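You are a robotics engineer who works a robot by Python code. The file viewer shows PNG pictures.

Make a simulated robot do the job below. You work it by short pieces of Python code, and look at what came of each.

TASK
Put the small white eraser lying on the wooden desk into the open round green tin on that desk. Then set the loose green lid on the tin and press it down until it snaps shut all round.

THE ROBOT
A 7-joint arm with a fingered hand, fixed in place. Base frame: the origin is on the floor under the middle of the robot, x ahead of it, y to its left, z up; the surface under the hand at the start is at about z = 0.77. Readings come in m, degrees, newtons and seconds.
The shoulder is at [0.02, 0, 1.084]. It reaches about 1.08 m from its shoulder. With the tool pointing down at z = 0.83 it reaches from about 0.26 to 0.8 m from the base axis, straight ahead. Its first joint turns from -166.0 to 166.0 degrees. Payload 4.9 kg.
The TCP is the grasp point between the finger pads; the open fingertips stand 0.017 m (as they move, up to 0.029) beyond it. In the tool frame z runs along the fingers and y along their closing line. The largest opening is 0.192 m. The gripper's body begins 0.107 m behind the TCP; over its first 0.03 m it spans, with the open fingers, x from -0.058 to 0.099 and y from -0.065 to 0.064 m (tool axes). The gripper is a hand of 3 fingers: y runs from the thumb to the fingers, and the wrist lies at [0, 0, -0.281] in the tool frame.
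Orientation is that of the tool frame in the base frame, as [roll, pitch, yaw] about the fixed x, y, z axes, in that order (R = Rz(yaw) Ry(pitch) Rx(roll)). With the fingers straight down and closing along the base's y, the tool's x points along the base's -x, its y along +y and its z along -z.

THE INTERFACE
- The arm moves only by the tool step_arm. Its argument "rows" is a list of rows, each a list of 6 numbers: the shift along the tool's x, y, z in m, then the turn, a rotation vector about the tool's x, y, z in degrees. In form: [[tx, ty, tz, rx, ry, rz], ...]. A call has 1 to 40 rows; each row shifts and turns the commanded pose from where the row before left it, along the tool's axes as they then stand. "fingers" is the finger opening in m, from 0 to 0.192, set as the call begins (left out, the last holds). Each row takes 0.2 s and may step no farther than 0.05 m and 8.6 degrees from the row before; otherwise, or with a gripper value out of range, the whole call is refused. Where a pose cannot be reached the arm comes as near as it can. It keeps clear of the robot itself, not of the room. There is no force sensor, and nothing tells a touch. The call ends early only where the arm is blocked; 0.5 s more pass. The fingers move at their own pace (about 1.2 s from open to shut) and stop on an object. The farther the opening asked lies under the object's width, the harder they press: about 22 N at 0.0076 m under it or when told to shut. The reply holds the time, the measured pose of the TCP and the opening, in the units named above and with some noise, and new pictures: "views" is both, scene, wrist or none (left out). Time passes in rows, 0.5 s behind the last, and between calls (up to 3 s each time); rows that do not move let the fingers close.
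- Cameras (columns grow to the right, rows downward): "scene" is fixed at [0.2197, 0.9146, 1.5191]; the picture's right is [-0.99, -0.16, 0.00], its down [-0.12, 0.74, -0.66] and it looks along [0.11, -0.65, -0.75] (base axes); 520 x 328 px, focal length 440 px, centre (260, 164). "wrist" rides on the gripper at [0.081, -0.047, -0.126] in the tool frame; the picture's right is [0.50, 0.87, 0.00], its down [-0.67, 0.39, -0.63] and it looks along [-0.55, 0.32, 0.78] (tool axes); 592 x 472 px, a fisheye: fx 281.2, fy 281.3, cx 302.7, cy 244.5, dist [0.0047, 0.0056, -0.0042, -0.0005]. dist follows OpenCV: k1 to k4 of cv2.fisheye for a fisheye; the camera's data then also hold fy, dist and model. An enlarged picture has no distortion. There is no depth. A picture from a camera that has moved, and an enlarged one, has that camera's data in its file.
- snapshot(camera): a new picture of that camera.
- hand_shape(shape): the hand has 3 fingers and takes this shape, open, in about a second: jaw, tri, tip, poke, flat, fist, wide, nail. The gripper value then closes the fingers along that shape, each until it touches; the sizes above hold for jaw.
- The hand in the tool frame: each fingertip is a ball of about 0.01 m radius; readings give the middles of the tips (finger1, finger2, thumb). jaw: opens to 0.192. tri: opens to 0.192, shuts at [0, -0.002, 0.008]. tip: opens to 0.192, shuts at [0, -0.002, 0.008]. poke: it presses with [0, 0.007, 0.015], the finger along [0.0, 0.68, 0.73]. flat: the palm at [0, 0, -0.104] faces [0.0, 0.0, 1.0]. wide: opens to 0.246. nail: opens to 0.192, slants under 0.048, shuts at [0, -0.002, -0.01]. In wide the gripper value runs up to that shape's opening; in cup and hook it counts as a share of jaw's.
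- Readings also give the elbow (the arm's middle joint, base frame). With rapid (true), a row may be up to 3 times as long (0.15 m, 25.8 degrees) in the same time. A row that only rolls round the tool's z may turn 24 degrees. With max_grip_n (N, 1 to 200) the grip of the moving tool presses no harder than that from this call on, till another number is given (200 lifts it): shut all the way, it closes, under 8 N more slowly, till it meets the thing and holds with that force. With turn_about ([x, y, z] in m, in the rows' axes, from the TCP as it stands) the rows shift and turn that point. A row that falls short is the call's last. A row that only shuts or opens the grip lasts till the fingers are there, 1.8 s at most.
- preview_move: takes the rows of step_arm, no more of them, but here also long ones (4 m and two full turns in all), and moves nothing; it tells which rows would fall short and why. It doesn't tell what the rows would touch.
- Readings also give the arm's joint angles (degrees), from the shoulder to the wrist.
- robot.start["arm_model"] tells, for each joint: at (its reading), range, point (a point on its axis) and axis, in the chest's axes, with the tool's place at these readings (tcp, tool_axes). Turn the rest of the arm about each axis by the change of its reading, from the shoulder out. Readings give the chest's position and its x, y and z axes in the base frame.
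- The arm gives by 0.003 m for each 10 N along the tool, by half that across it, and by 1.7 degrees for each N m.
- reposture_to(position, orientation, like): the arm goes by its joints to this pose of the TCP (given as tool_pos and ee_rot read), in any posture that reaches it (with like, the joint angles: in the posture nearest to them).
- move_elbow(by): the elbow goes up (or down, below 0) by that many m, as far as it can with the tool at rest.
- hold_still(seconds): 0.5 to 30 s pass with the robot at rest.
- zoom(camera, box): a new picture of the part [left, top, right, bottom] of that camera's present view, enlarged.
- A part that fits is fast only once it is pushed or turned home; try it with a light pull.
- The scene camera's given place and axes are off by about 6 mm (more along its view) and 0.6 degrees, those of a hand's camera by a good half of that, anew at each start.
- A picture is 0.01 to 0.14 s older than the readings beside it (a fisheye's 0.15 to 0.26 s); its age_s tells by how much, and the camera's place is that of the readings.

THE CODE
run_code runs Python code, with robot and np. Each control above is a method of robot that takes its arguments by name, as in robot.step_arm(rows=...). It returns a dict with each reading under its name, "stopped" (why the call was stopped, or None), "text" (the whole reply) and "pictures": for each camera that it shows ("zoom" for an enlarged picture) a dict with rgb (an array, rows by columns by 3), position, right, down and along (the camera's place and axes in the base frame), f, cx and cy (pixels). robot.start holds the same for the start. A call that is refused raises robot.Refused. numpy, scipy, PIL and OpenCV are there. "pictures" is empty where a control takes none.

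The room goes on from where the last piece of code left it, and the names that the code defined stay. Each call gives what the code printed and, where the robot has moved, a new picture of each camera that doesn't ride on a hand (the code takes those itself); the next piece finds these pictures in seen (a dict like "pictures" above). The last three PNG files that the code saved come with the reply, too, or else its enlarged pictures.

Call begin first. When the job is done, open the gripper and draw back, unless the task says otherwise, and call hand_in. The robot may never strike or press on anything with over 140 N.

Request:
begin()

```text
The code runs in /workdir/runs/start0.
t: 0.0
tool_pos: [0.0916, 0.5093, 1.0917]
ee_rot: [180.0, 0.0, 180.0]
finger_gap: 0.192
shape: jaw
fingertips: [[0.0907, 0.0533, 0.0081], [-0.0907, 0.0534, 0.0083], [0.0, -0.1065, 0.0077]]
joint angles: [-89.5, 3.5, 9.8, 90.0, 0.0, 76.7, -0.5]
elbow: [0.0213, 0.0867, 1.4324]
chest position: [0.0002, 0.0011, 1.0836]
chest axes: [[1.0, 0.0002, 0.0], [-0.0002, 1.0, -0.0001], [0.0, 0.0001, 1.0]]
at 0 s; pictures: scene
```

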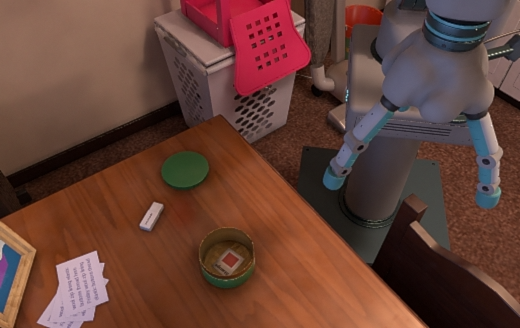

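```python
import numpy as np
from PIL import Image
print({k:v for k,v in robot.start.items() if k!='pictures'})
p=robot.start['pictures']['scene']
print({k:v for k,v in p.items() if k!='rgb'})
z=robot.zoom(camera='scene',box=[120,135,280,300])
print(z['text'])
zp=z['pictures']['zoom']; print({k:v for k,v in zp.items() if k!='rgb'}, zp['rgb'].shape)
Image.fromarray(zp['rgb']).save('z1.png')
w=robot.snapshot(camera='wrist')
print(w['text'])
wp=w['pictures']['wrist']; print({k:v for k,v in wp.items() if k!='rgb'})
Image.fromarray(wp['rgb']).save('w1.png')
```

```text
{'stopped': None, 'text': 't: 0.0\ntool_pos: [0.0916, 0.5093, 1.0917]\nee_rot: [180.0, 0.0, 180.0]\nfinger_gap: 0.192\nshape: jaw\nfingertips: [[0.0907, 0.0533, 0.0081], [-0.0907, 0.0534, 0.0083], [0.0, -0.1065, 0.0077]]\njoint angles: [-89.5, 3.5, 9.8, 90.0, 0.0, 76.7, -0.5]\nelbow: [0.0213, 0.0867, 1.4324]\nchest position: [0.0002, 0.0011, 1.0836]\nchest axes: [[1.0, 0.0002, 0.0], [-0.0002, 1.0, -0.0001], [0.0, 0.0001, 1.0]]', 't': 0.0, 'tool_pos': [0.0916, 0.5093, 1.0917], 'ee_rot': [180.0, 0.0, 180.0], 'finger_gap': 0.192, 'shape': 'jaw', 'fingertips': [[0.0907, 0.0533, 0.0081], [-0.0907, 0.0534, 0.0083], [0.0, -0.1065, 0.0077]], 'joint angles': [-89.5, 3.5, 9.8, 90.0, 0.0, 76.7, -0.5], 'elbow': [0.0213, 0.0867, 1.4324], 'chest position': [0.0002, 0.0011, 1.0836], 'chest axes': [[1.0, 0.0002, 0.0], [-0.0002, 1.0, -0.0001], [0.0, 0.0001, 1.0]], 'arm_model': {'at': [-89.53, 3.5, 9.84, 89.96, 0.0, 76.7, -0.48], 'range': [[-164.0, 164.0], [-84.0, 118.0], [-26.0, 95.0], [2.0, 147.0], [-164.0, 164.0], [-115.0, 115.0], [-172.0, 172.0]], 'point': [[0.02, -0.0001, -0.1732], [0.02, -0.0001, 0.0002], [0.0201, 0.0109, 0.1808], [0.0207, 0.0912, 0.3476], [0.0219, 0.2315, 0.3552], [0.0924, 0.5097, 0.2893], [0.0924, 0.5097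, 0.2193]], 'axis': [[0.0, 0.0001, -1.0], [-1.0, 0.0081, 0.0], [-1.0, 0.0081, 0.0], [-1.0, 0.0081, 0.0], [0.0079, 0.9732, -0.2299], [-1.0, 0.0081, -0.0001], [0.0001, 0.0001, -1.0]], 'slides': [False, False, False, False, False, False, False], 'tcp': [0.0924, 0.5097, 0.0081], 'tool_axes': [[-1.0, -0.0002, -0.0001], [-0.0002, 1.0, 0.0001], [0.0001, 0.0001, -1.0]]}}
{'position': array([0.2197, 0.9146, 1.5191]), 'right': array([-0.9867, -0.1623,  0.    ]), 'down': array([-0.1224,  0.7443, -0.6566]), 'along': array([ 0.1066, -0.6479, -0.7543]), 'f': 440.4, 'cx': 260.0, 'cy': 164.0, 'age_s': 0.068}
1.99 times; it has an f, cx and cy of its own
{'position': array([0.2197, 0.9146, 1.5191]), 'right': array([-0.9867, -0.1623,  0.    ]), 'down': array([-0.1224,  0.7443, -0.6566]), 'along': array([ 0.1066, -0.6479, -0.7543]), 'f': 875.4, 'cx': 379.3, 'cy': 57.6, 'age_s': 0.068} (328, 520, 3)
taken
{'position': array([0.0108, 0.4639, 1.217 ]), 'right': array([-4.999e-01,  8.661e-01,  5.000e-04]), 'down': array([0.6714, 0.3872, 0.632 ]), 'along': array([ 0.5472,  0.3163, -0.775 ]), 'f': 281.2, 'cx': 302.7, 'cy': 244.5, 'fy': 281.3, 'dist': array([ 0.0047,  0.0056, -0.0042, -0.0005]), 'model': 'fisheye', 'age_s': 0.177}
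at 0 s; pictures: z1.png, w1.png
```

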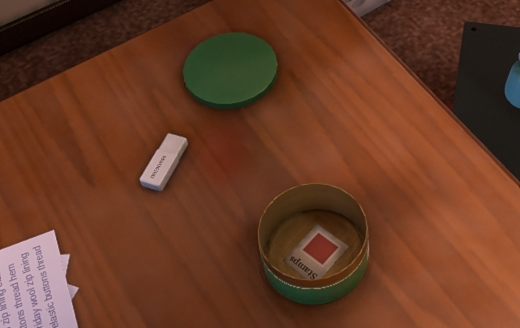

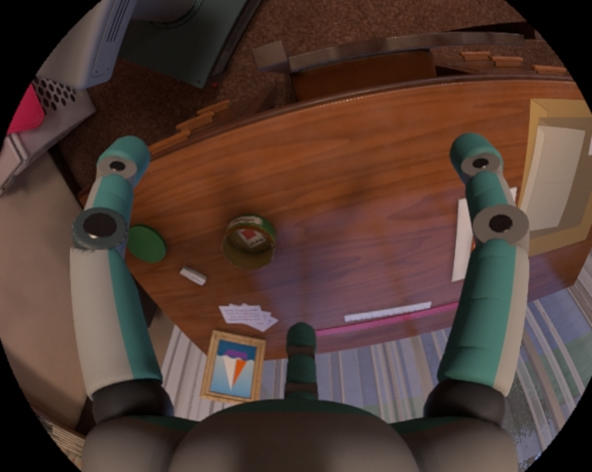

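```python
import cv2
from scipy.spatial.transform import Rotation as Rot
def ray(p,u,v):
    if p.get('model')=='fisheye':
        K=np.array([[p['f'],0,p['cx']],[0,p['fy'],p['cy']],[0,0,1.]])
        x,y=cv2.fisheye.undistortPoints(np.array([[[u,v]]],float),K,np.array(p['dist'],float))[0,0]
    else:
        x=(u-p['cx'])/p['f']; y=(v-p['cy'])/p['f']
    d=x*np.array(p['right'])+y*np.array(p['down'])+np.array(p['along'])
    return np.array(p['position']),d/np.linalg.norm(d)
def bp(p,u,v,z):
    o,d=ray(p,u,v); return o+d*(z-o[2])/d[2]
def proj(p,P):
    P=np.atleast_2d(P)-np.array(p['position'])
    c=np.stack([P@p['right'],P@p['down'],P@p['along']],1)
    if p.get('model')=='fisheye':
        K=np.array([[p['f'],0,p['cx']],[0,p['fy'],p['cy']],[0,0,1.]])
        return cv2.fisheye.distortPoints((c[:,:2]/c[:,2:]).reshape(-1,1,2),K,np.array(p['dist'],float)).reshape(-1,2)
    return c[:,:2]/c[:,2:]*p['f']+[p['cx'],p['cy']]
def tri(rs):
    A=np.zeros((3,3));b=np.zeros(3)
    for o,d in rs:
        M=np.eye(3)-np.outer(d,d);A+=M;b+=M@o
    P=np.linalg.solve(A,b)
    return P,[float(np.linalg.norm(np.cross(P-o,d))) for o,d in rs]
def save(p,name,s=1):
    im=Image.fromarray(p['rgb'])
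    if s!=1: im=im.resize((int(im.width*s),int(im.height*s)),Image.BICUBIC)
    im.save(name)
def zoom(cam,box,name=None,s=1):
    p=robot.zoom(camera=cam,box=[float(b) for b in box])['pictures']['zoom']
    if name: save(p,name,s)
    return p
S0=p
for n,(u,v),(u2,v2) in [('lid',(185,169),(146,243)),('er',(151,216),(193,276)),('tin',(227,251),(249,244))]:
    print(n,bp(S0,u,v,0.77),tri([ray(S0,u,v),ray(wp,u2,v2)]))
zl=zoom('scene',[142,143,228,197],'zl.png',2)
ze=zoom('scene',[108,189,194,243],'ze.png',2)
zt=zoom('scene',[174,222,282,292],'zt.png',2)
```

```text
lid [0.48840583 0.31295356 0.77      ] (array([0.47587795, 0.3395381 , 0.79712197]), [0.004191610270760609, 0.0041916102707605435])
er [0.52260637 0.44645281 0.77      ] (array([0.50989948, 0.46587549, 0.7988186 ]), [0.0014154402405949433, 0.001415440240594879])
tin [0.35219385 0.50047787 0.77      ] (array([0.3385492 , 0.53596439, 0.82704982]), [0.004723045052761666, 0.004723045052761738])
at 0 s; pictures: zl.png, ze.png, zt.png
```

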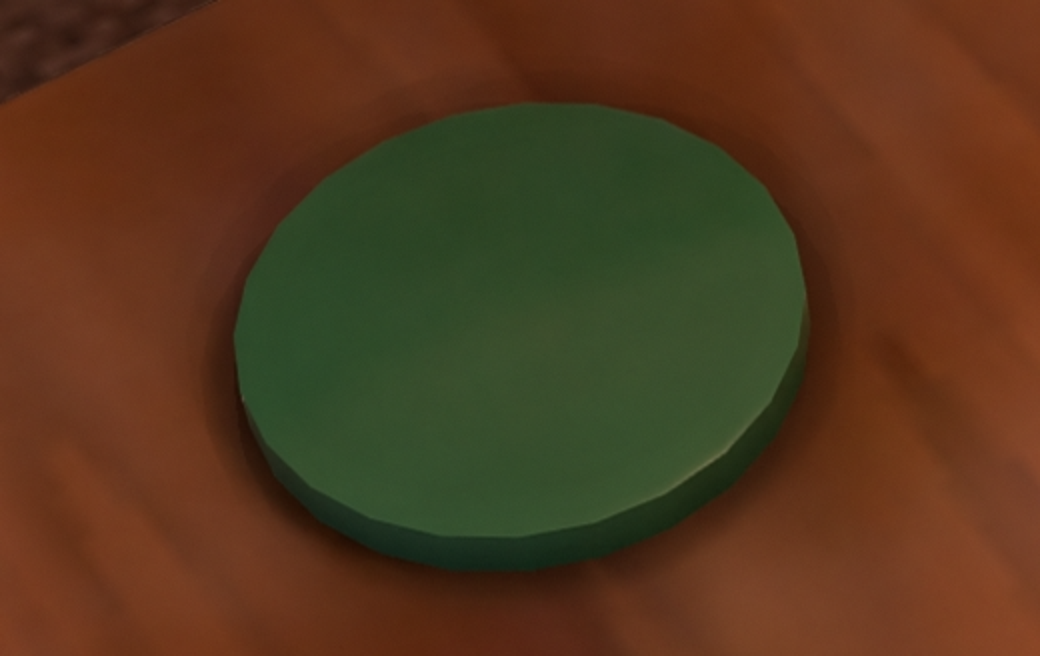

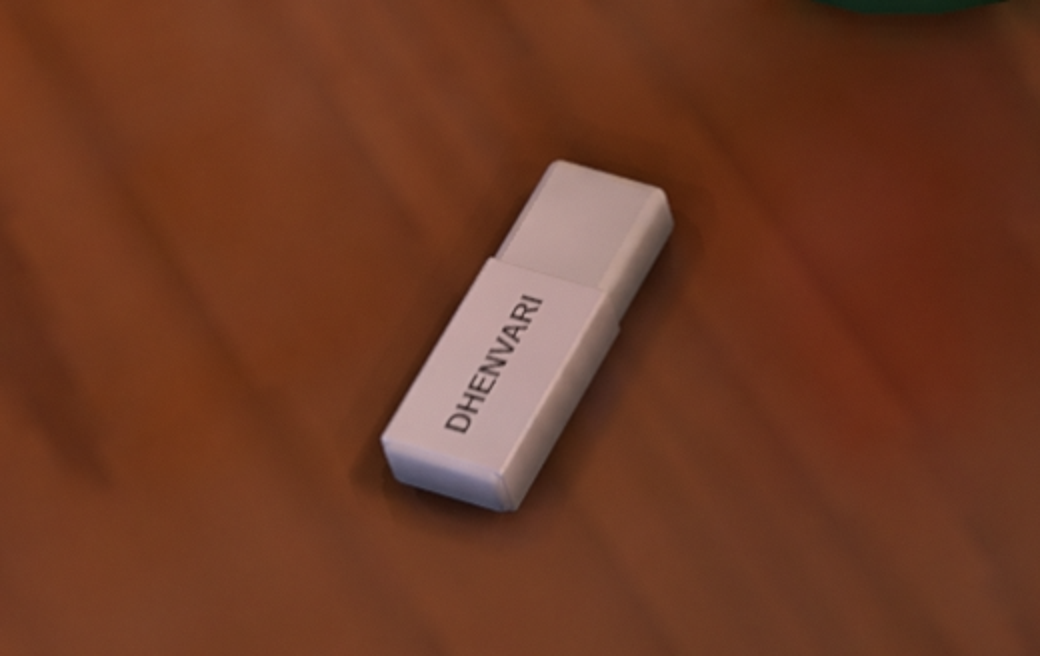

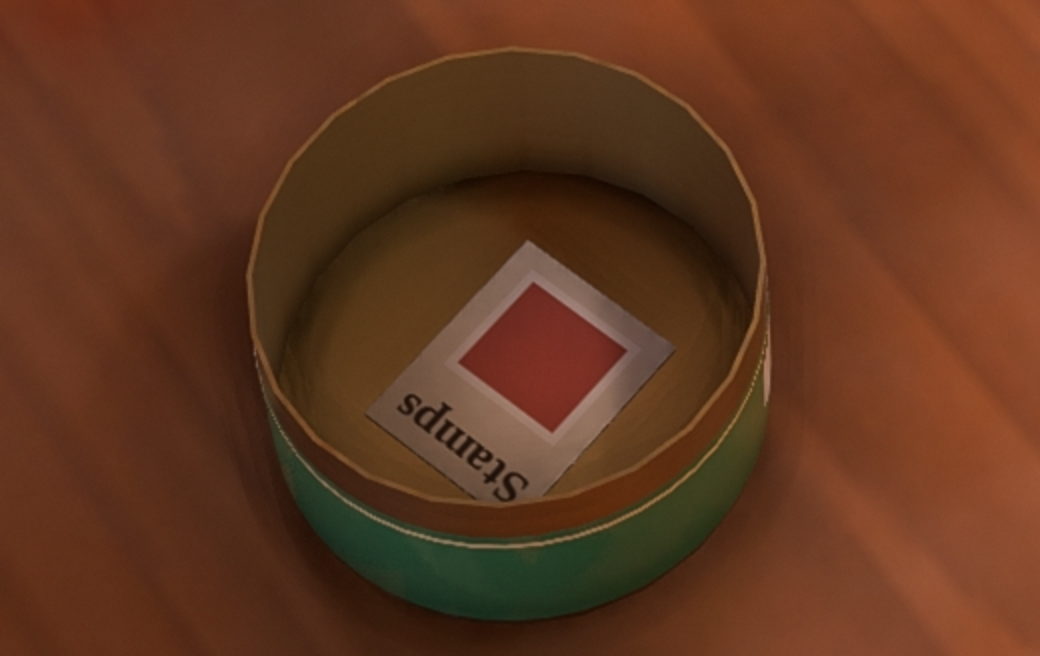

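```python
def Rof(e): return Rot.from_euler('xyz',e,degrees=True).as_matrix()
def Rdown(yaw): return Rof([180,0,yaw])
cmd={'p':np.array(robot.start['tool_pos']),'R':Rdown(180)}
last=robot.start
def mkrows(p,R,step=0.03,astep=7,p0=None,R0=None):
    p0=cmd['p'] if p0 is None else p0; R0=cmd['R'] if R0 is None else R0
    rv=Rot.from_matrix(R0.T@R).as_rotvec()
    n=int(max(1,np.ceil(np.linalg.norm(p-p0)/step-1e-6),np.ceil(np.degrees(np.linalg.norm(rv))/astep-1e-6)))
    rows=[];Rc=R0.copy()
    for i in range(n):
        rows.append([float(x) for x in list(Rc.T@(p-p0)/n)+list(np.degrees(rv)/n)])
        Rc=Rc@Rot.from_rotvec(rv/n).as_matrix()
    return rows
def rep(r):
    print('t',r['t'],'pos',r['tool_pos'],'rot',r['ee_rot'],'gap',r['finger_gap'],'err mm',np.round((np.array(r['tool_pos'])-cmd['p'])*1000,1),'stopped',r['stopped'])
def go(p=None,R=None,step=0.03,astep=7,quiet=False,pad=0,**kw):
    global last
    p=cmd['p'].copy() if p is None else np.array(p,float); R=cmd['R'] if R is None else R
    rows=mkrows(p,R,step,astep)+[[0.]*6]*pad
    for i in range(0,len(rows),40):
        r=robot.step_arm(rows=rows[i:i+40],**kw); last=r
        if r['stopped']:
            print('STOPPED',r['text']); cmd['p']=np.array(r['tool_pos']);cmd['R']=Rof(r['ee_rot']); return r
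    cmd['p']=p;cmd['R']=R
    if not quiet: rep(r)
    return r
def snap(cam,name=None,s=1):
    p=robot.snapshot(camera=cam)['pictures'][cam]
    if name: save(p,name,s)
    return p
print(robot.preview_move(rows=mkrows(np.array([0.42,0.48,1.0917]),Rdown(180)))['text'])
r=go([0.42,0.48,1.0917])
r=go([0.42,0.48,0.98],pad=2); print(r['text'])
wA=snap('wrist','wA.png',2)
```

```text
every row is in reach
fingertips at the last pose, as now bent (base frame): [[0.33, 0.533, 1.084], [0.512, 0.533, 1.084], [0.421, 0.374, 1.084]]
t 2.7 pos [0.4214, 0.4811, 1.0921] rot [-180.0, -0.2, 179.9] gap 0.192 err mm [1.4 1.1 0.4] stopped None
t 4.1 pos [0.4237, 0.4792, 0.9786] rot [-180.0, 0.0, 180.0] gap 0.192 err mm [ 3.7 -0.8 -1.4] stopped None
t: 4.1
tool_pos: [0.4237, 0.4792, 0.9786]
ee_rot: [-180.0, 0.0, 180.0]
finger_gap: 0.192
shape: jaw
fingertips: [[0.0907, 0.0533, 0.0081], [-0.0907, 0.0534, 0.0083], [0.0, -0.1065, 0.0077]]
joint angles: [-56.2, 24.4, 12.5, 73.5, 0.0, 69.7, -33.8]
elbow: [0.1376, 0.181, 1.3701]
joints allow a turn about the tool's z of: [200.0, -130.0]
chest position: [0.0002, 0.0011, 1.0836]
chest axes: [[1.0, 0.0002, -0.0001], [-0.0002, 1.0, -0.0001], [0.0001, 0.0001, 1.0]]
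at 4 s; pictures: scene, wA.png
```

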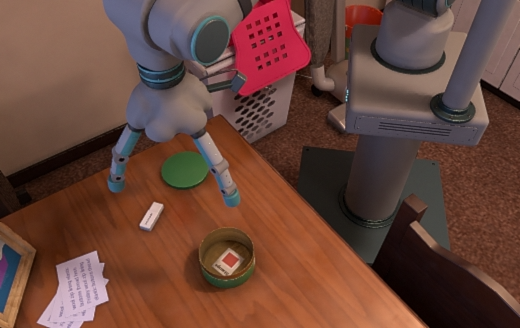

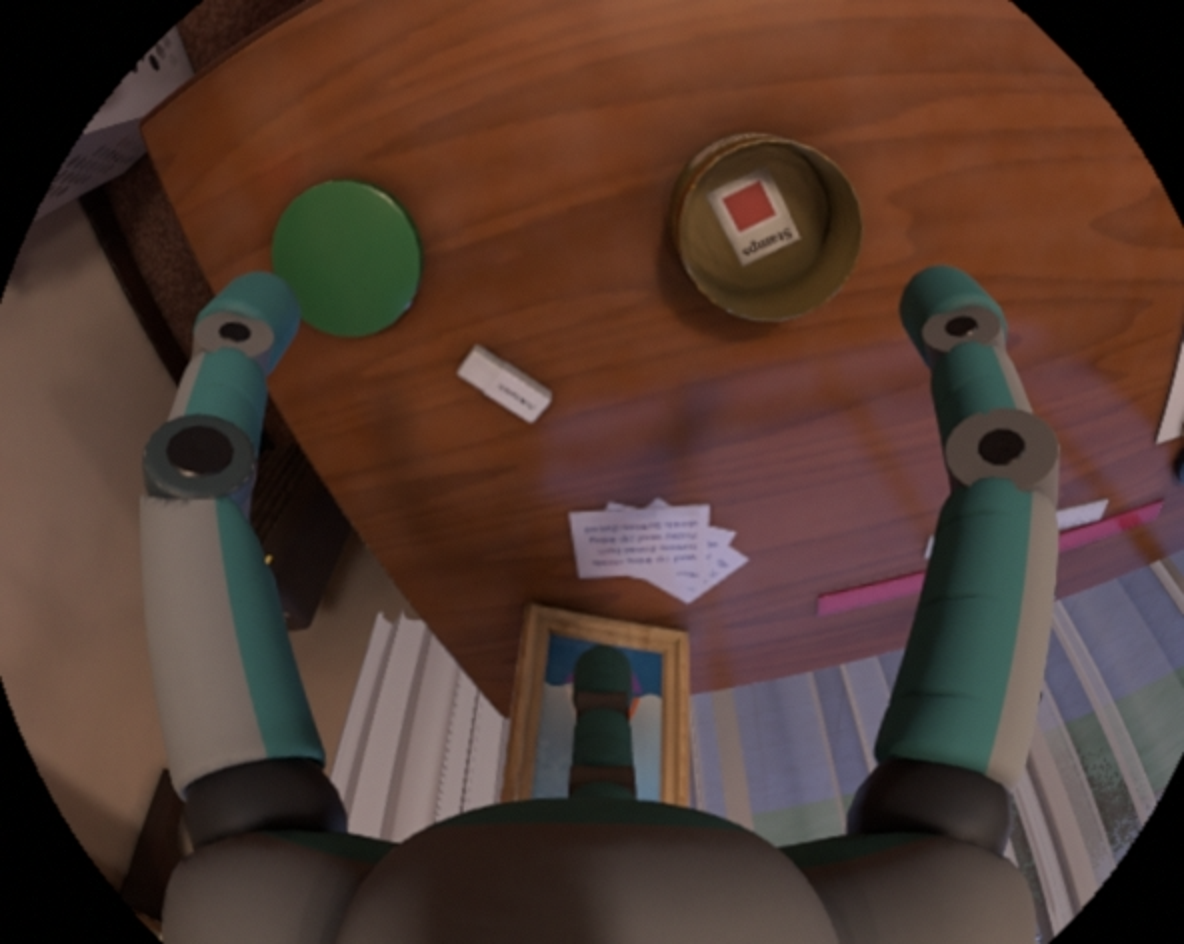

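```python
for i in range(4):
    r=robot.step_arm(rows=[[0]*6]); rep(r)
A_t=zoom('wrist',[325,55,445,170],'At.png',2)
A_e=zoom('wrist',[205,155,305,235],'Ae.png',2)
A_l=zoom('wrist',[120,80,230,180],'Al.png',2)
print({k:v for k,v in A_t.items() if k!='rgb'},A_t['rgb'].shape)
```

```text
t 4.4 pos [0.4236, 0.4792, 0.9788] rot [-180.0, 0.0, 180.0] gap 0.192 err mm [ 3.6 -0.8 -1.2] stopped None
t 4.7 pos [0.4236, 0.4792, 0.9788] rot [-180.0, 0.0, 180.0] gap 0.192 err mm [ 3.6 -0.8 -1.2] stopped None
t 5.0 pos [0.4236, 0.4792, 0.9789] rot [-180.0, 0.0, 180.0] gap 0.192 err mm [ 3.6 -0.8 -1.1] stopped None
t 5.3 pos [0.4236, 0.4792, 0.9788] rot [-180.0, 0.0, 180.0] gap 0.192 err mm [ 3.6 -0.8 -1.2] stopped None
{'position': array([0.3414, 0.4351, 1.1051]), 'right': array([-5.015e-01,  8.652e-01,  1.000e-04]), 'down': array([0.6709, 0.3886, 0.6316]), 'along': array([ 0.5464,  0.3168, -0.7753]), 'f': 957.7, 'cx': -63.2, 'cy': 852.1, 'age_s': 0.187} (592, 592, 3)
at 5 s; pictures: scene, At.png, Ae.png, Al.png
```

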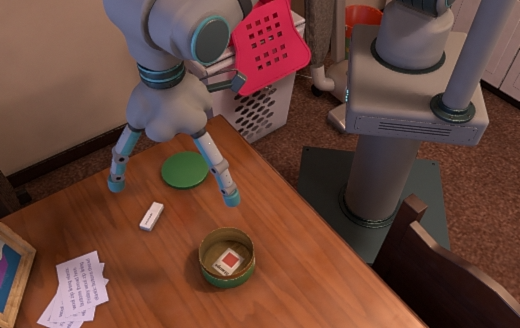

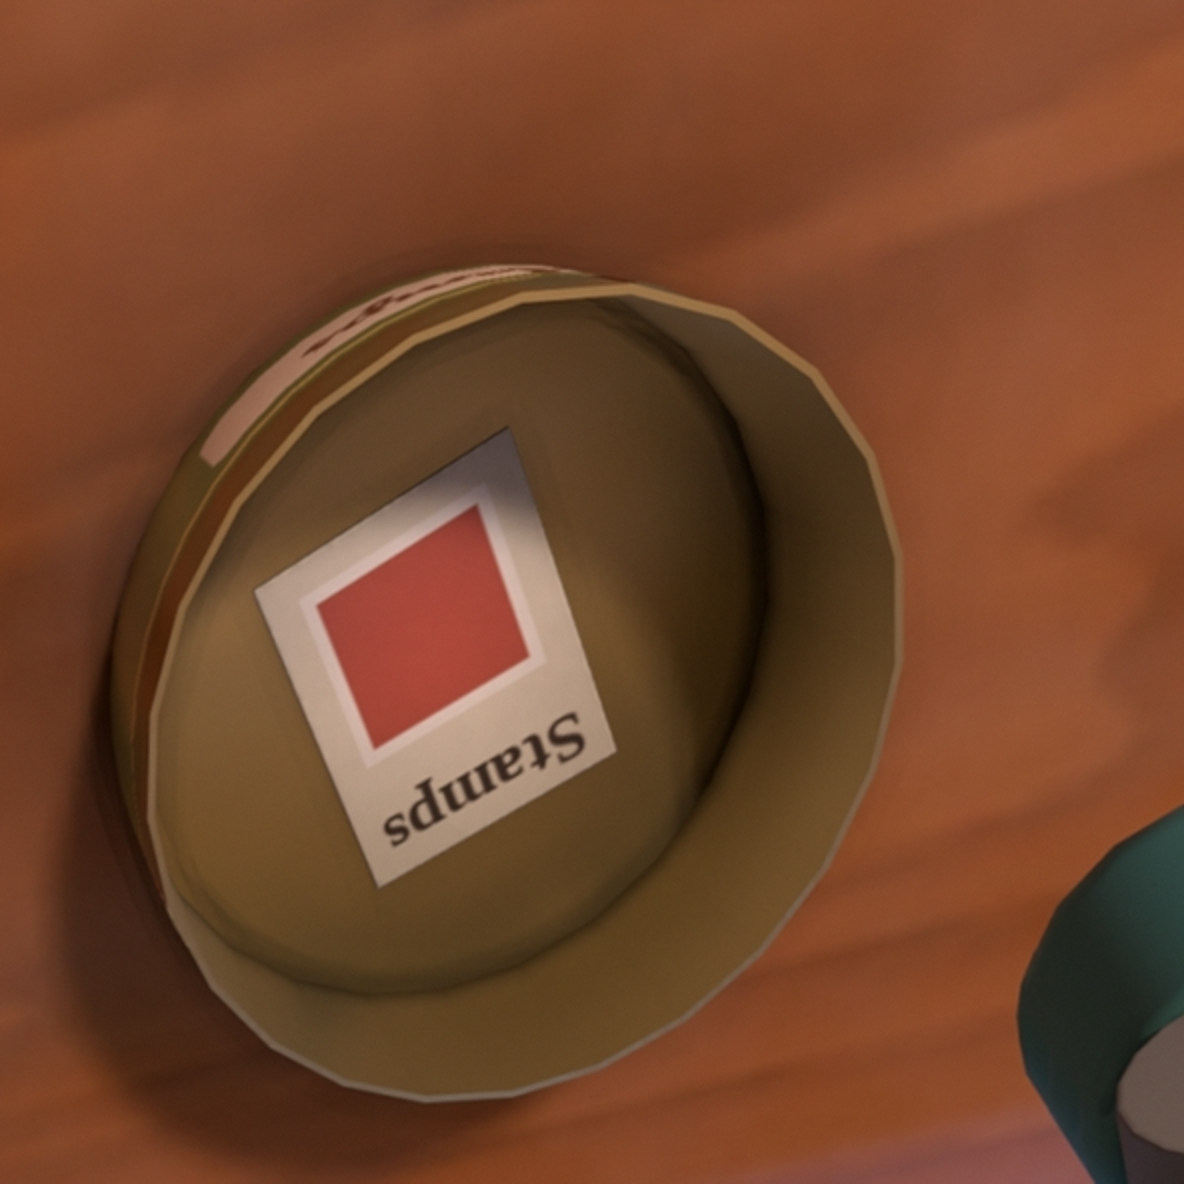

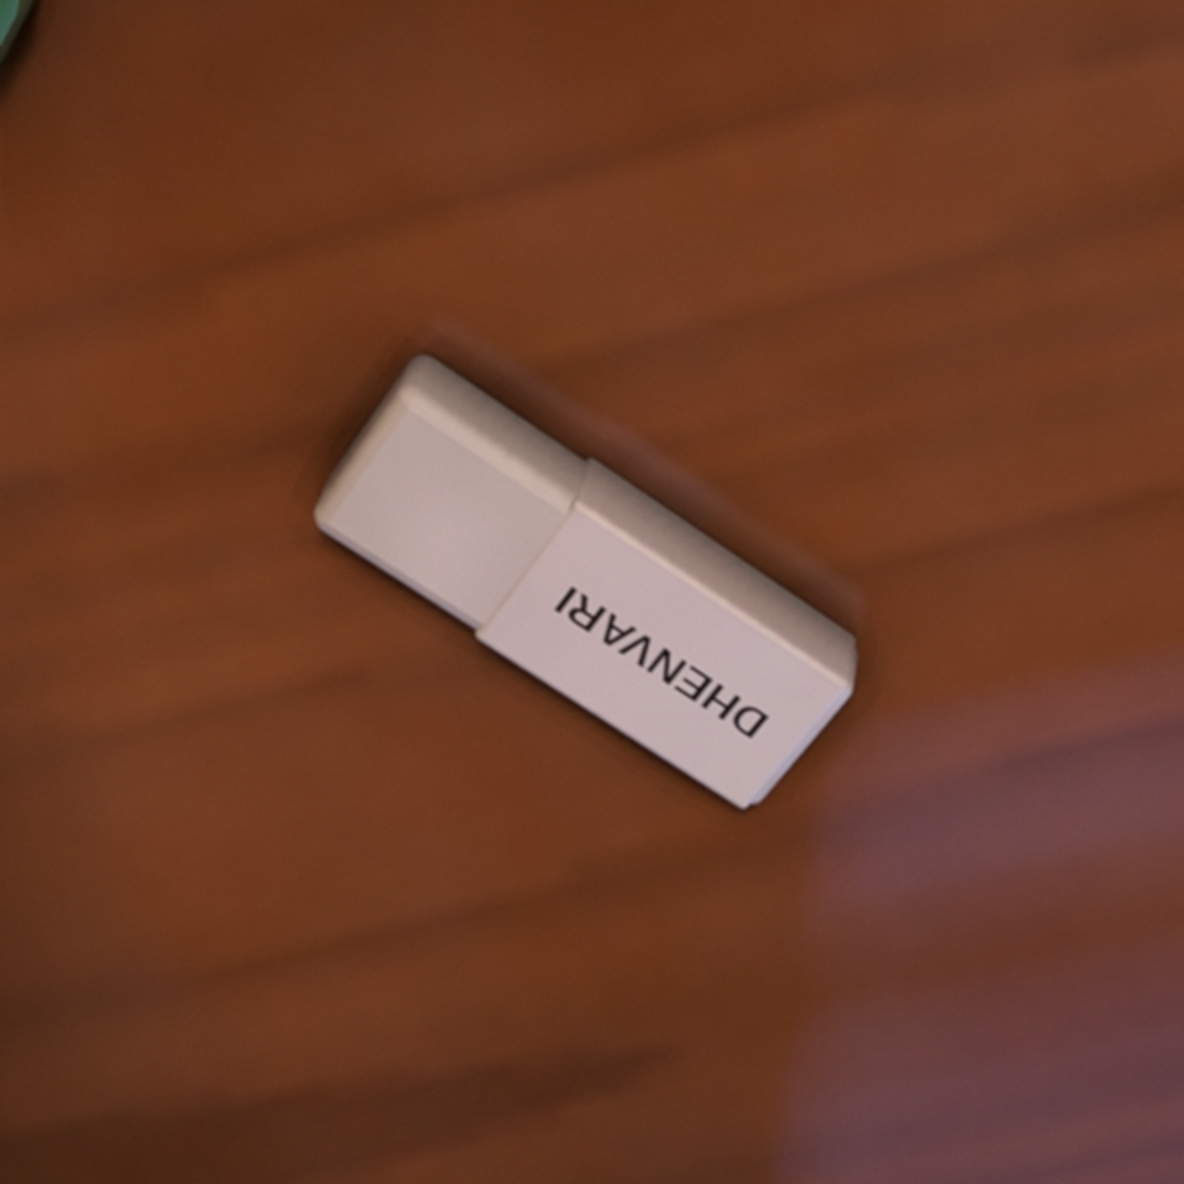

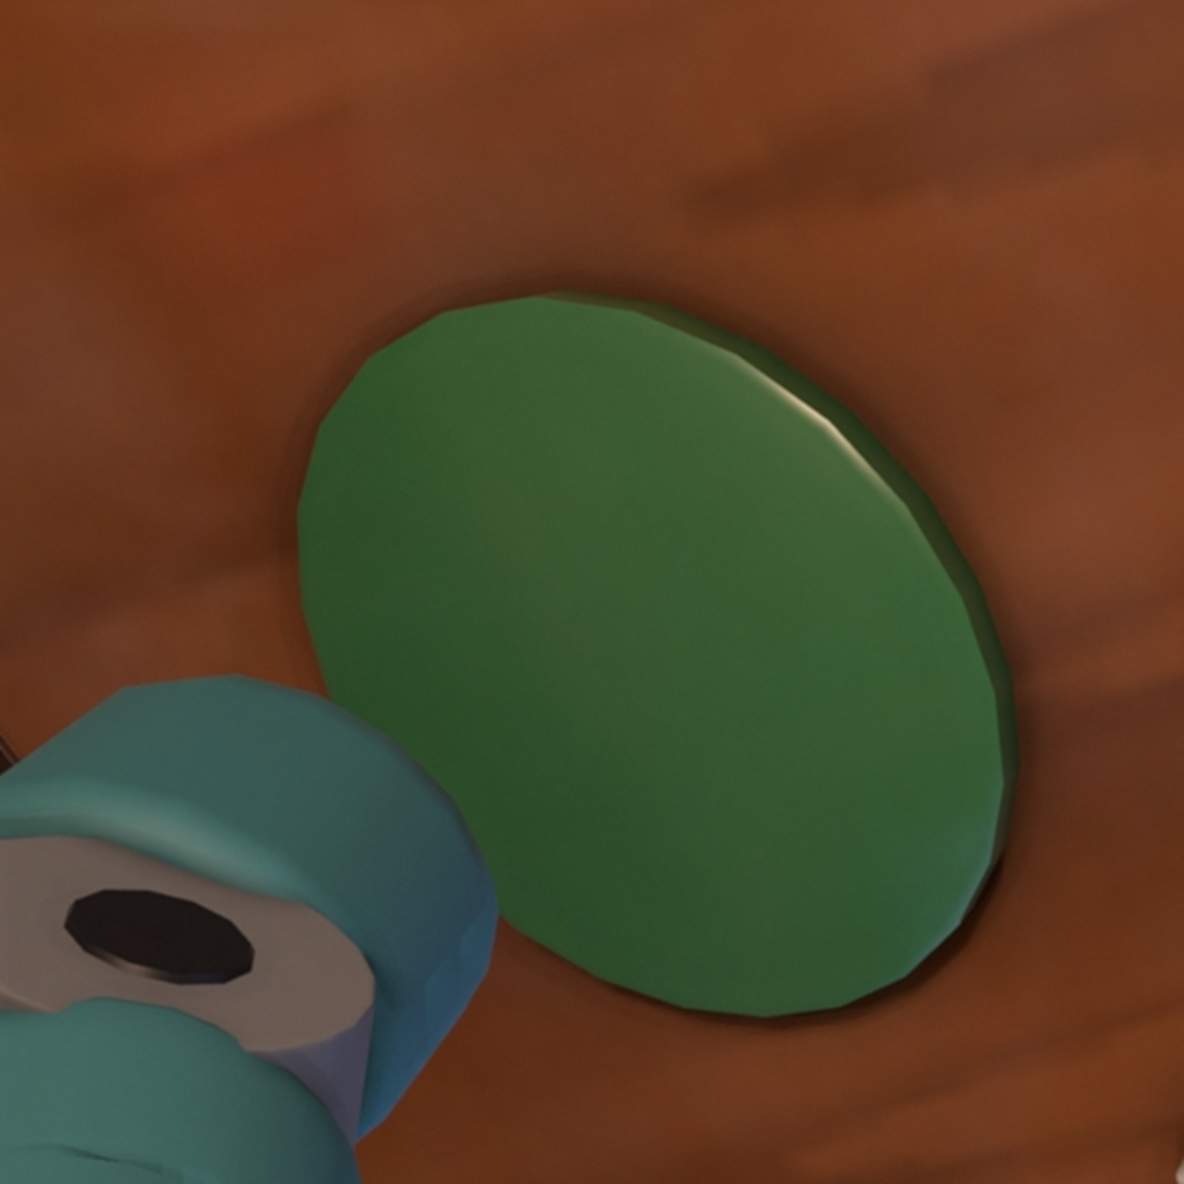

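```python
def pose(r=None):
    r=last if r is None else r
    return np.array(r['tool_pos']),Rof(r['ee_rot'])
def zoomat(cam,P,size,name=None,s=2,full=None):
    full=snap(cam) if full is None else full
    P=np.array(P,float)
    pts=proj(full,P+np.array([[size*np.cos(a),size*np.sin(a),0] for a in np.linspace(0,2*np.pi,16)]))
    lo=pts.min(0);hi=pts.max(0)
    H,W=full['rgb'].shape[:2]
    z=zoom(cam,[max(0,lo[0]),max(0,lo[1]),min(W,hi[0]),min(H,hi[1])],name,s)
    z['tp'],z['tR']=pose()
    return z
for z in (A_t,A_e,A_l): z['tp'],z['tR']=pose()
# first estimates
print('stamp',tri([ray(A_t,255/2,591/2),ray(zt,528/2,240/2)]))
print('er',tri([ray(A_e,744/2,808/2),ray(ze,382/2,438/2)]))
print('er',tri([ray(A_e,476/2,634/2),ray(ze,491/2,258/2)]))
TIN=np.array([0.345,0.52,0.80]);ER=np.array([0.515,0.455,0.79]);LID=np.array([0.483,0.328,0.79])
r=go([0.42,0.42,0.98],Rdown(90),pad=3); print(r['text'])
wB=snap('wrist','wB.png',2)
```

```text
stamp (array([0.35157492, 0.506114  , 0.79286906]), [0.005362916112710684, 0.005362916112710633])
er (array([0.52668507, 0.49020008, 0.80448308]), [0.0029966410502416216, 0.0029966410502414824])
er (array([0.52007285, 0.45517847, 0.80629351]), [0.00291279036918759, 0.0029127903691875206])
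t 8.6 pos [0.4213, 0.4208, 0.9805] rot [-179.9, -0.2, 90.2] gap 0.192 err mm [1.3 0.8 0.5] stopped None
t: 8.6
tool_pos: [0.4213, 0.4208, 0.9805]
ee_rot: [-179.9, -0.2, 90.2]
finger_gap: 0.192
shape: jaw
fingertips: [[0.0907, 0.0533, 0.0081], [-0.0907, 0.0534, 0.0083], [0.0, -0.1065, 0.0077]]
joint angles: [-53.0, 15.4, 15.3, 82.8, 0.2, 66.3, 52.8]
elbow: [0.1253, 0.1371, 1.3941]
joints allow a turn about the tool's z of: [120.0, -220.0]
chest position: [0.0002, 0.0011, 1.0836]
chest axes: [[1.0, 0.0002, 0.0], [-0.0002, 1.0, -0.0001], [0.0, 0.0001, 1.0]]
at 9 s; pictures: scene, wB.png
```

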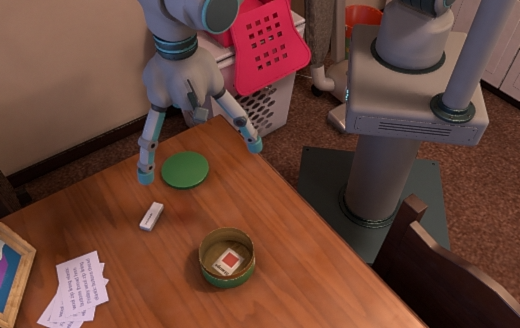

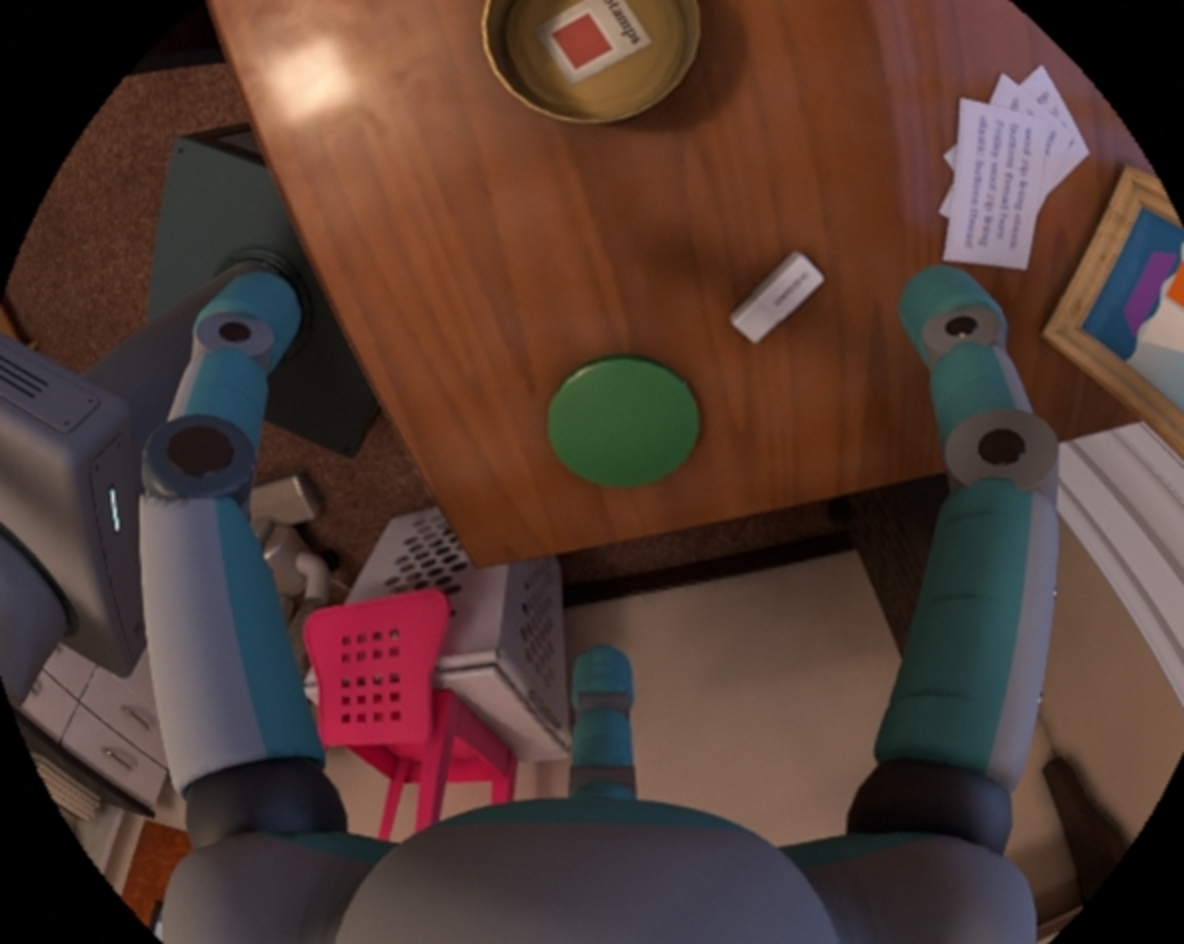

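```python
def zb(box,name,cam='wrist',s=2):
    z=zoom(cam,box,name,s); z['tp'],z['tR']=pose(); return z
B_t=zb([235,0,355,70],'Bt.png')
B_e=zb([340,108,440,188],'Be.png')
B_l=zb([260,165,365,255],'Bl.png')
```

```text
at 9 s; pictures: Bt.png, Be.png, Bl.png
```

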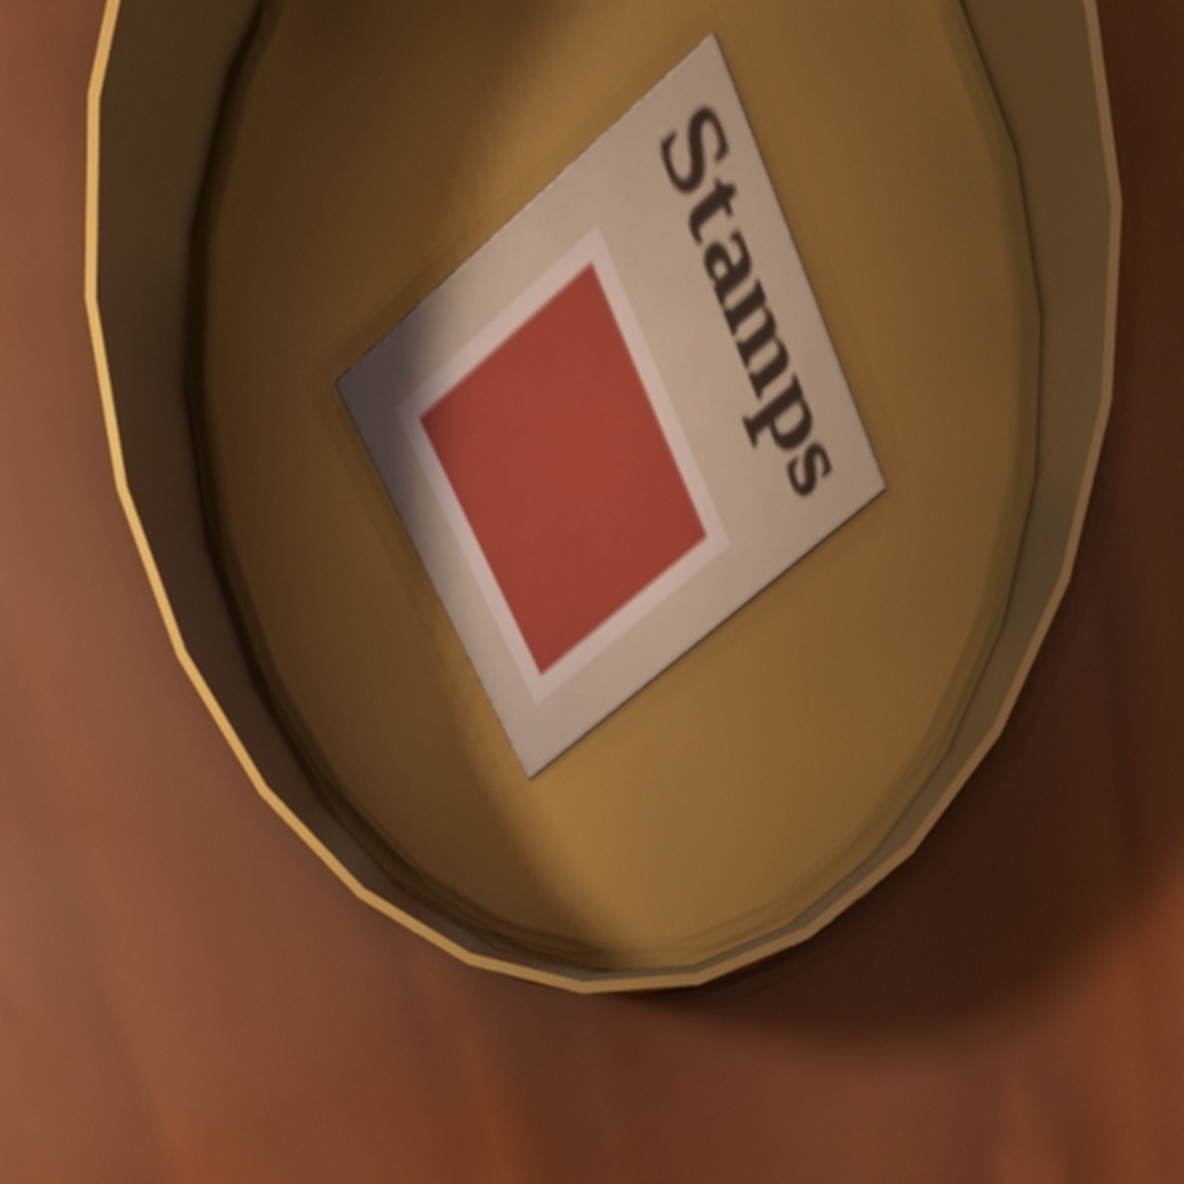

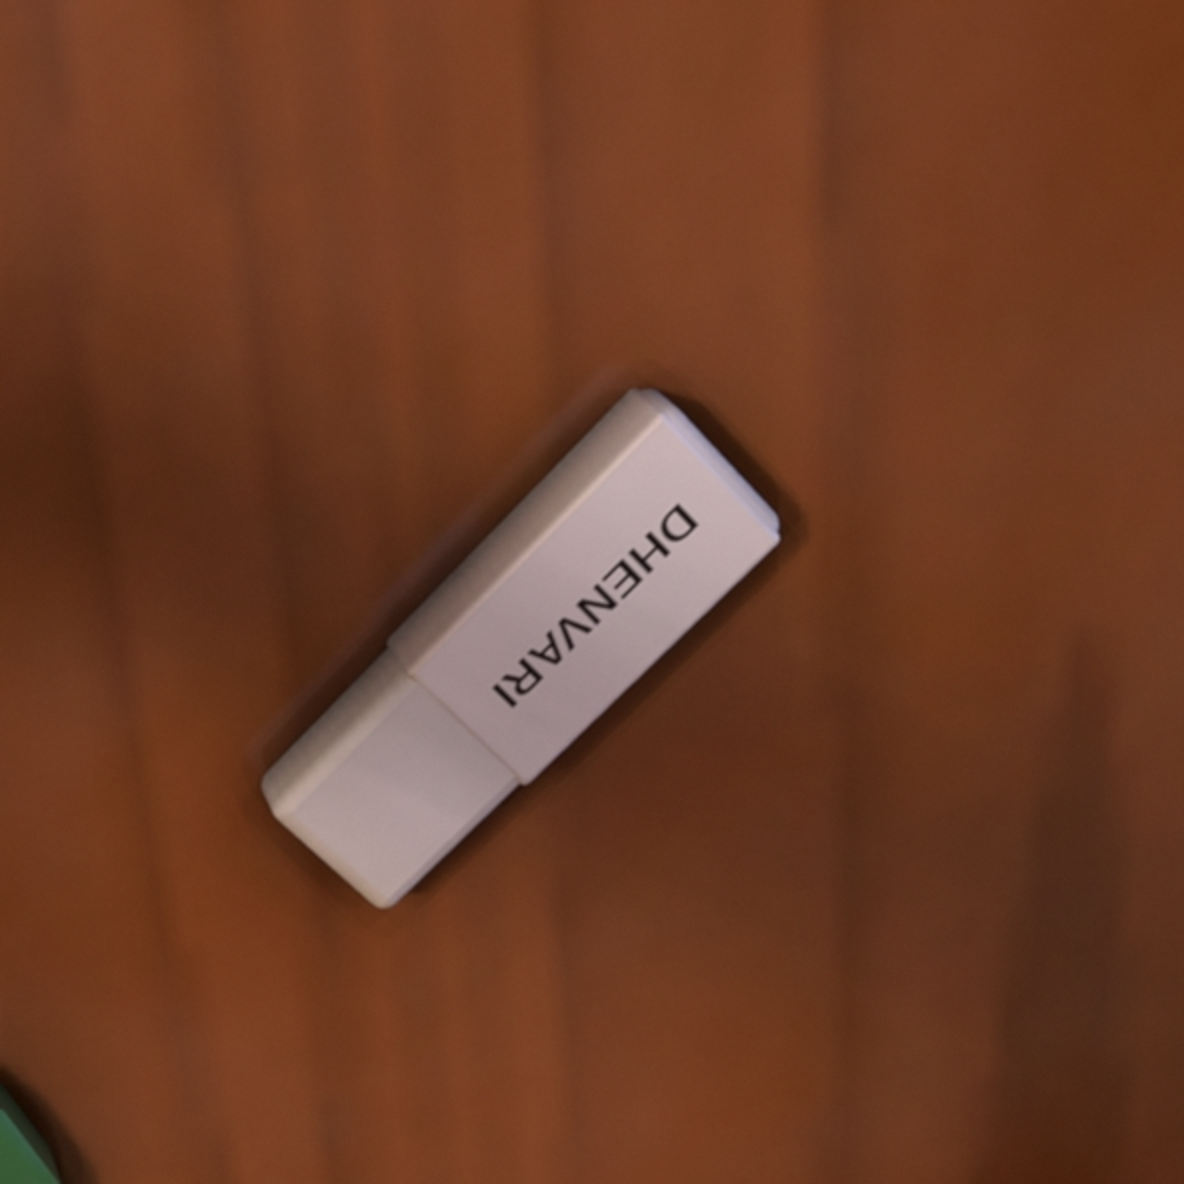

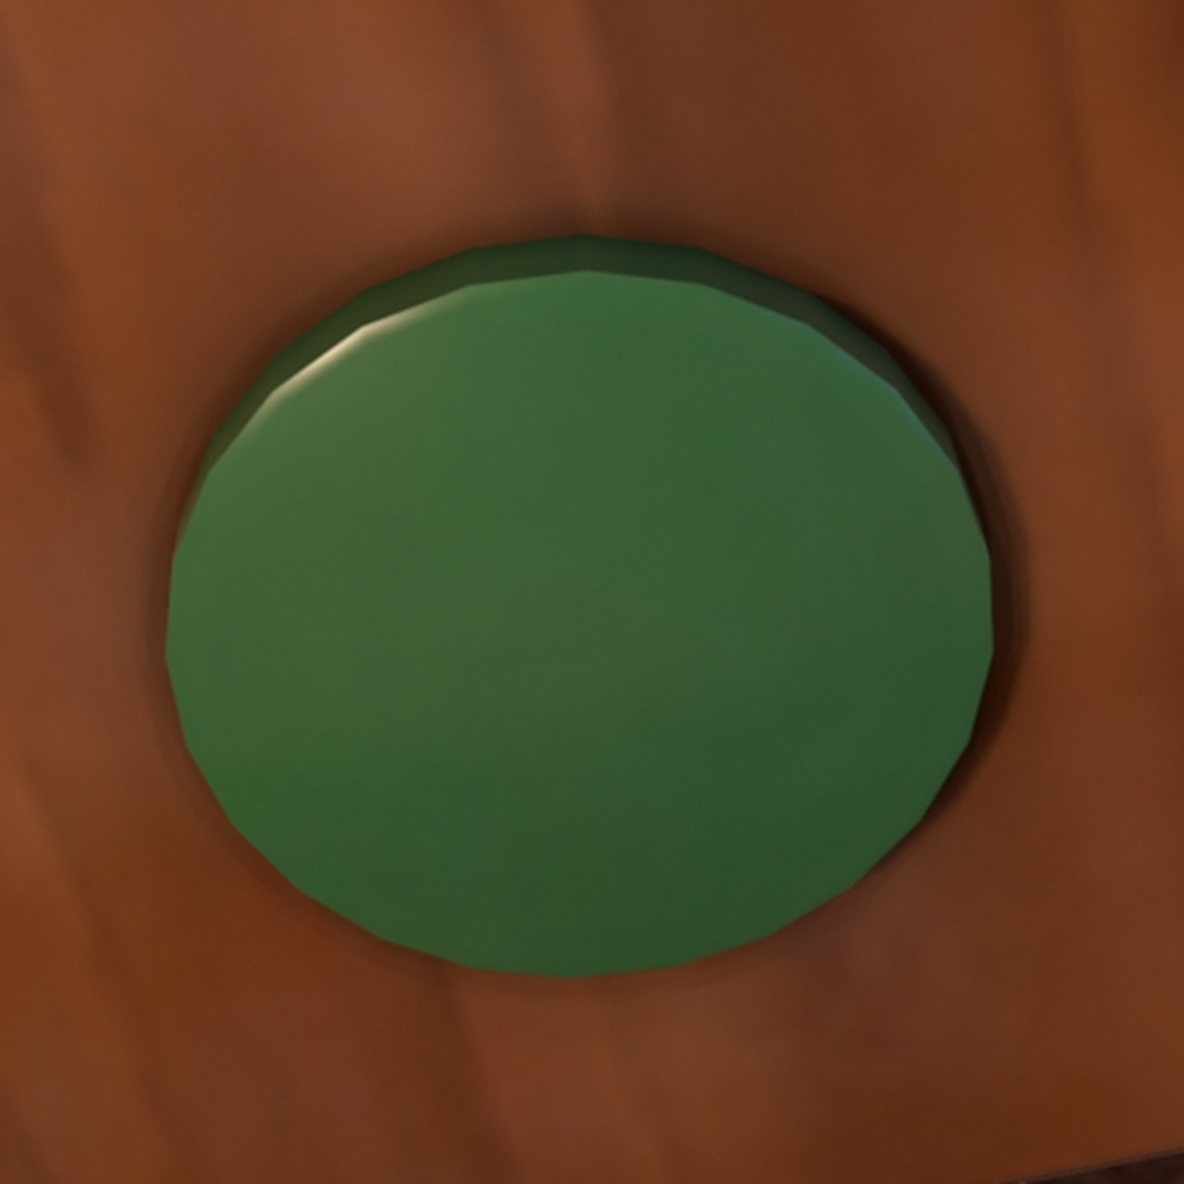

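```python
def R2(p,u,v): return ray(p,(u+0.5)/2-0.5,(v+0.5)/2-0.5)
for a,b in [((255,591),(530,779)),((509,427),(336,384)),((617,751),(713,34)),((379,888),(886,488))]:
    print(tri([R2(A_t,*a),R2(B_t,*b)]))
for a,b in [((744,808),(779,540)),((476,634),(526,785))]:
    print(tri([R2(A_e,*a),R2(B_e,*b)]))
r=go([0.42,0.42,0.98],Rdown(180),quiet=True)
r=go([0.43,0.47,0.96],Rdown(260),pad=3); print(r['text'])
wC=snap('wrist','wC.png',2)
C_t=zoomat('wrist',TIN,0.055,'Ct.png',full=wC)
C_e=zoomat('wrist',ER,0.05,'Ce.png',full=wC)
```

```text
(array([0.35594528, 0.50327741, 0.80907003]), [0.0001281263309624713, 0.0001281263309625602])
(array([0.32461611, 0.52040232, 0.80889753]), [0.00012027445909576319, 0.00012027445909580114])
(array([0.34619007, 0.55928939, 0.81023016]), [4.239933791992053e-05, 4.239933791999191e-05])
(array([0.37746103, 0.54223787, 0.81012376]), [0.00013995976613191444, 0.00013995976613177273])
(array([0.52209177, 0.48767574, 0.8165279 ]), [0.0004175744934672493, 0.00041757449346725814])
(array([0.51762604, 0.45407455, 0.81517883]), [0.0003045100534588159, 0.0003045100534588537])
t 14.8 pos [0.4315, 0.4705, 0.9594] rot [179.8, -0.1, -100.0] gap 0.192 err mm [ 1.5  0.5 -0.6] stopped None
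t: 14.8
tool_pos: [0.4315, 0.4705, 0.9594]
ee_rot: [179.8, -0.1, -100.0]
finger_gap: 0.192
shape: jaw
fingertips: [[0.0907, 0.0533, 0.0081], [-0.0907, 0.0534, 0.0083], [0.0, -0.1065, 0.0077]]
joint angles: [-55.1, 23.9, 14.9, 73.8, 0.1, 67.7, -115.0]
elbow: [0.1443, 0.1773, 1.3653]
joints allow a turn about the tool's z of: [280.0, -50.0]
chest position: [0.0002, 0.0011, 1.0836]
chest axes: [[1.0, 0.0002, 0.0], [-0.0002, 1.0, -0.0001], [0.0, 0.0001, 1.0]]
at 15 s; pictures: scene, wC.png, Ct.png, Ce.png
```

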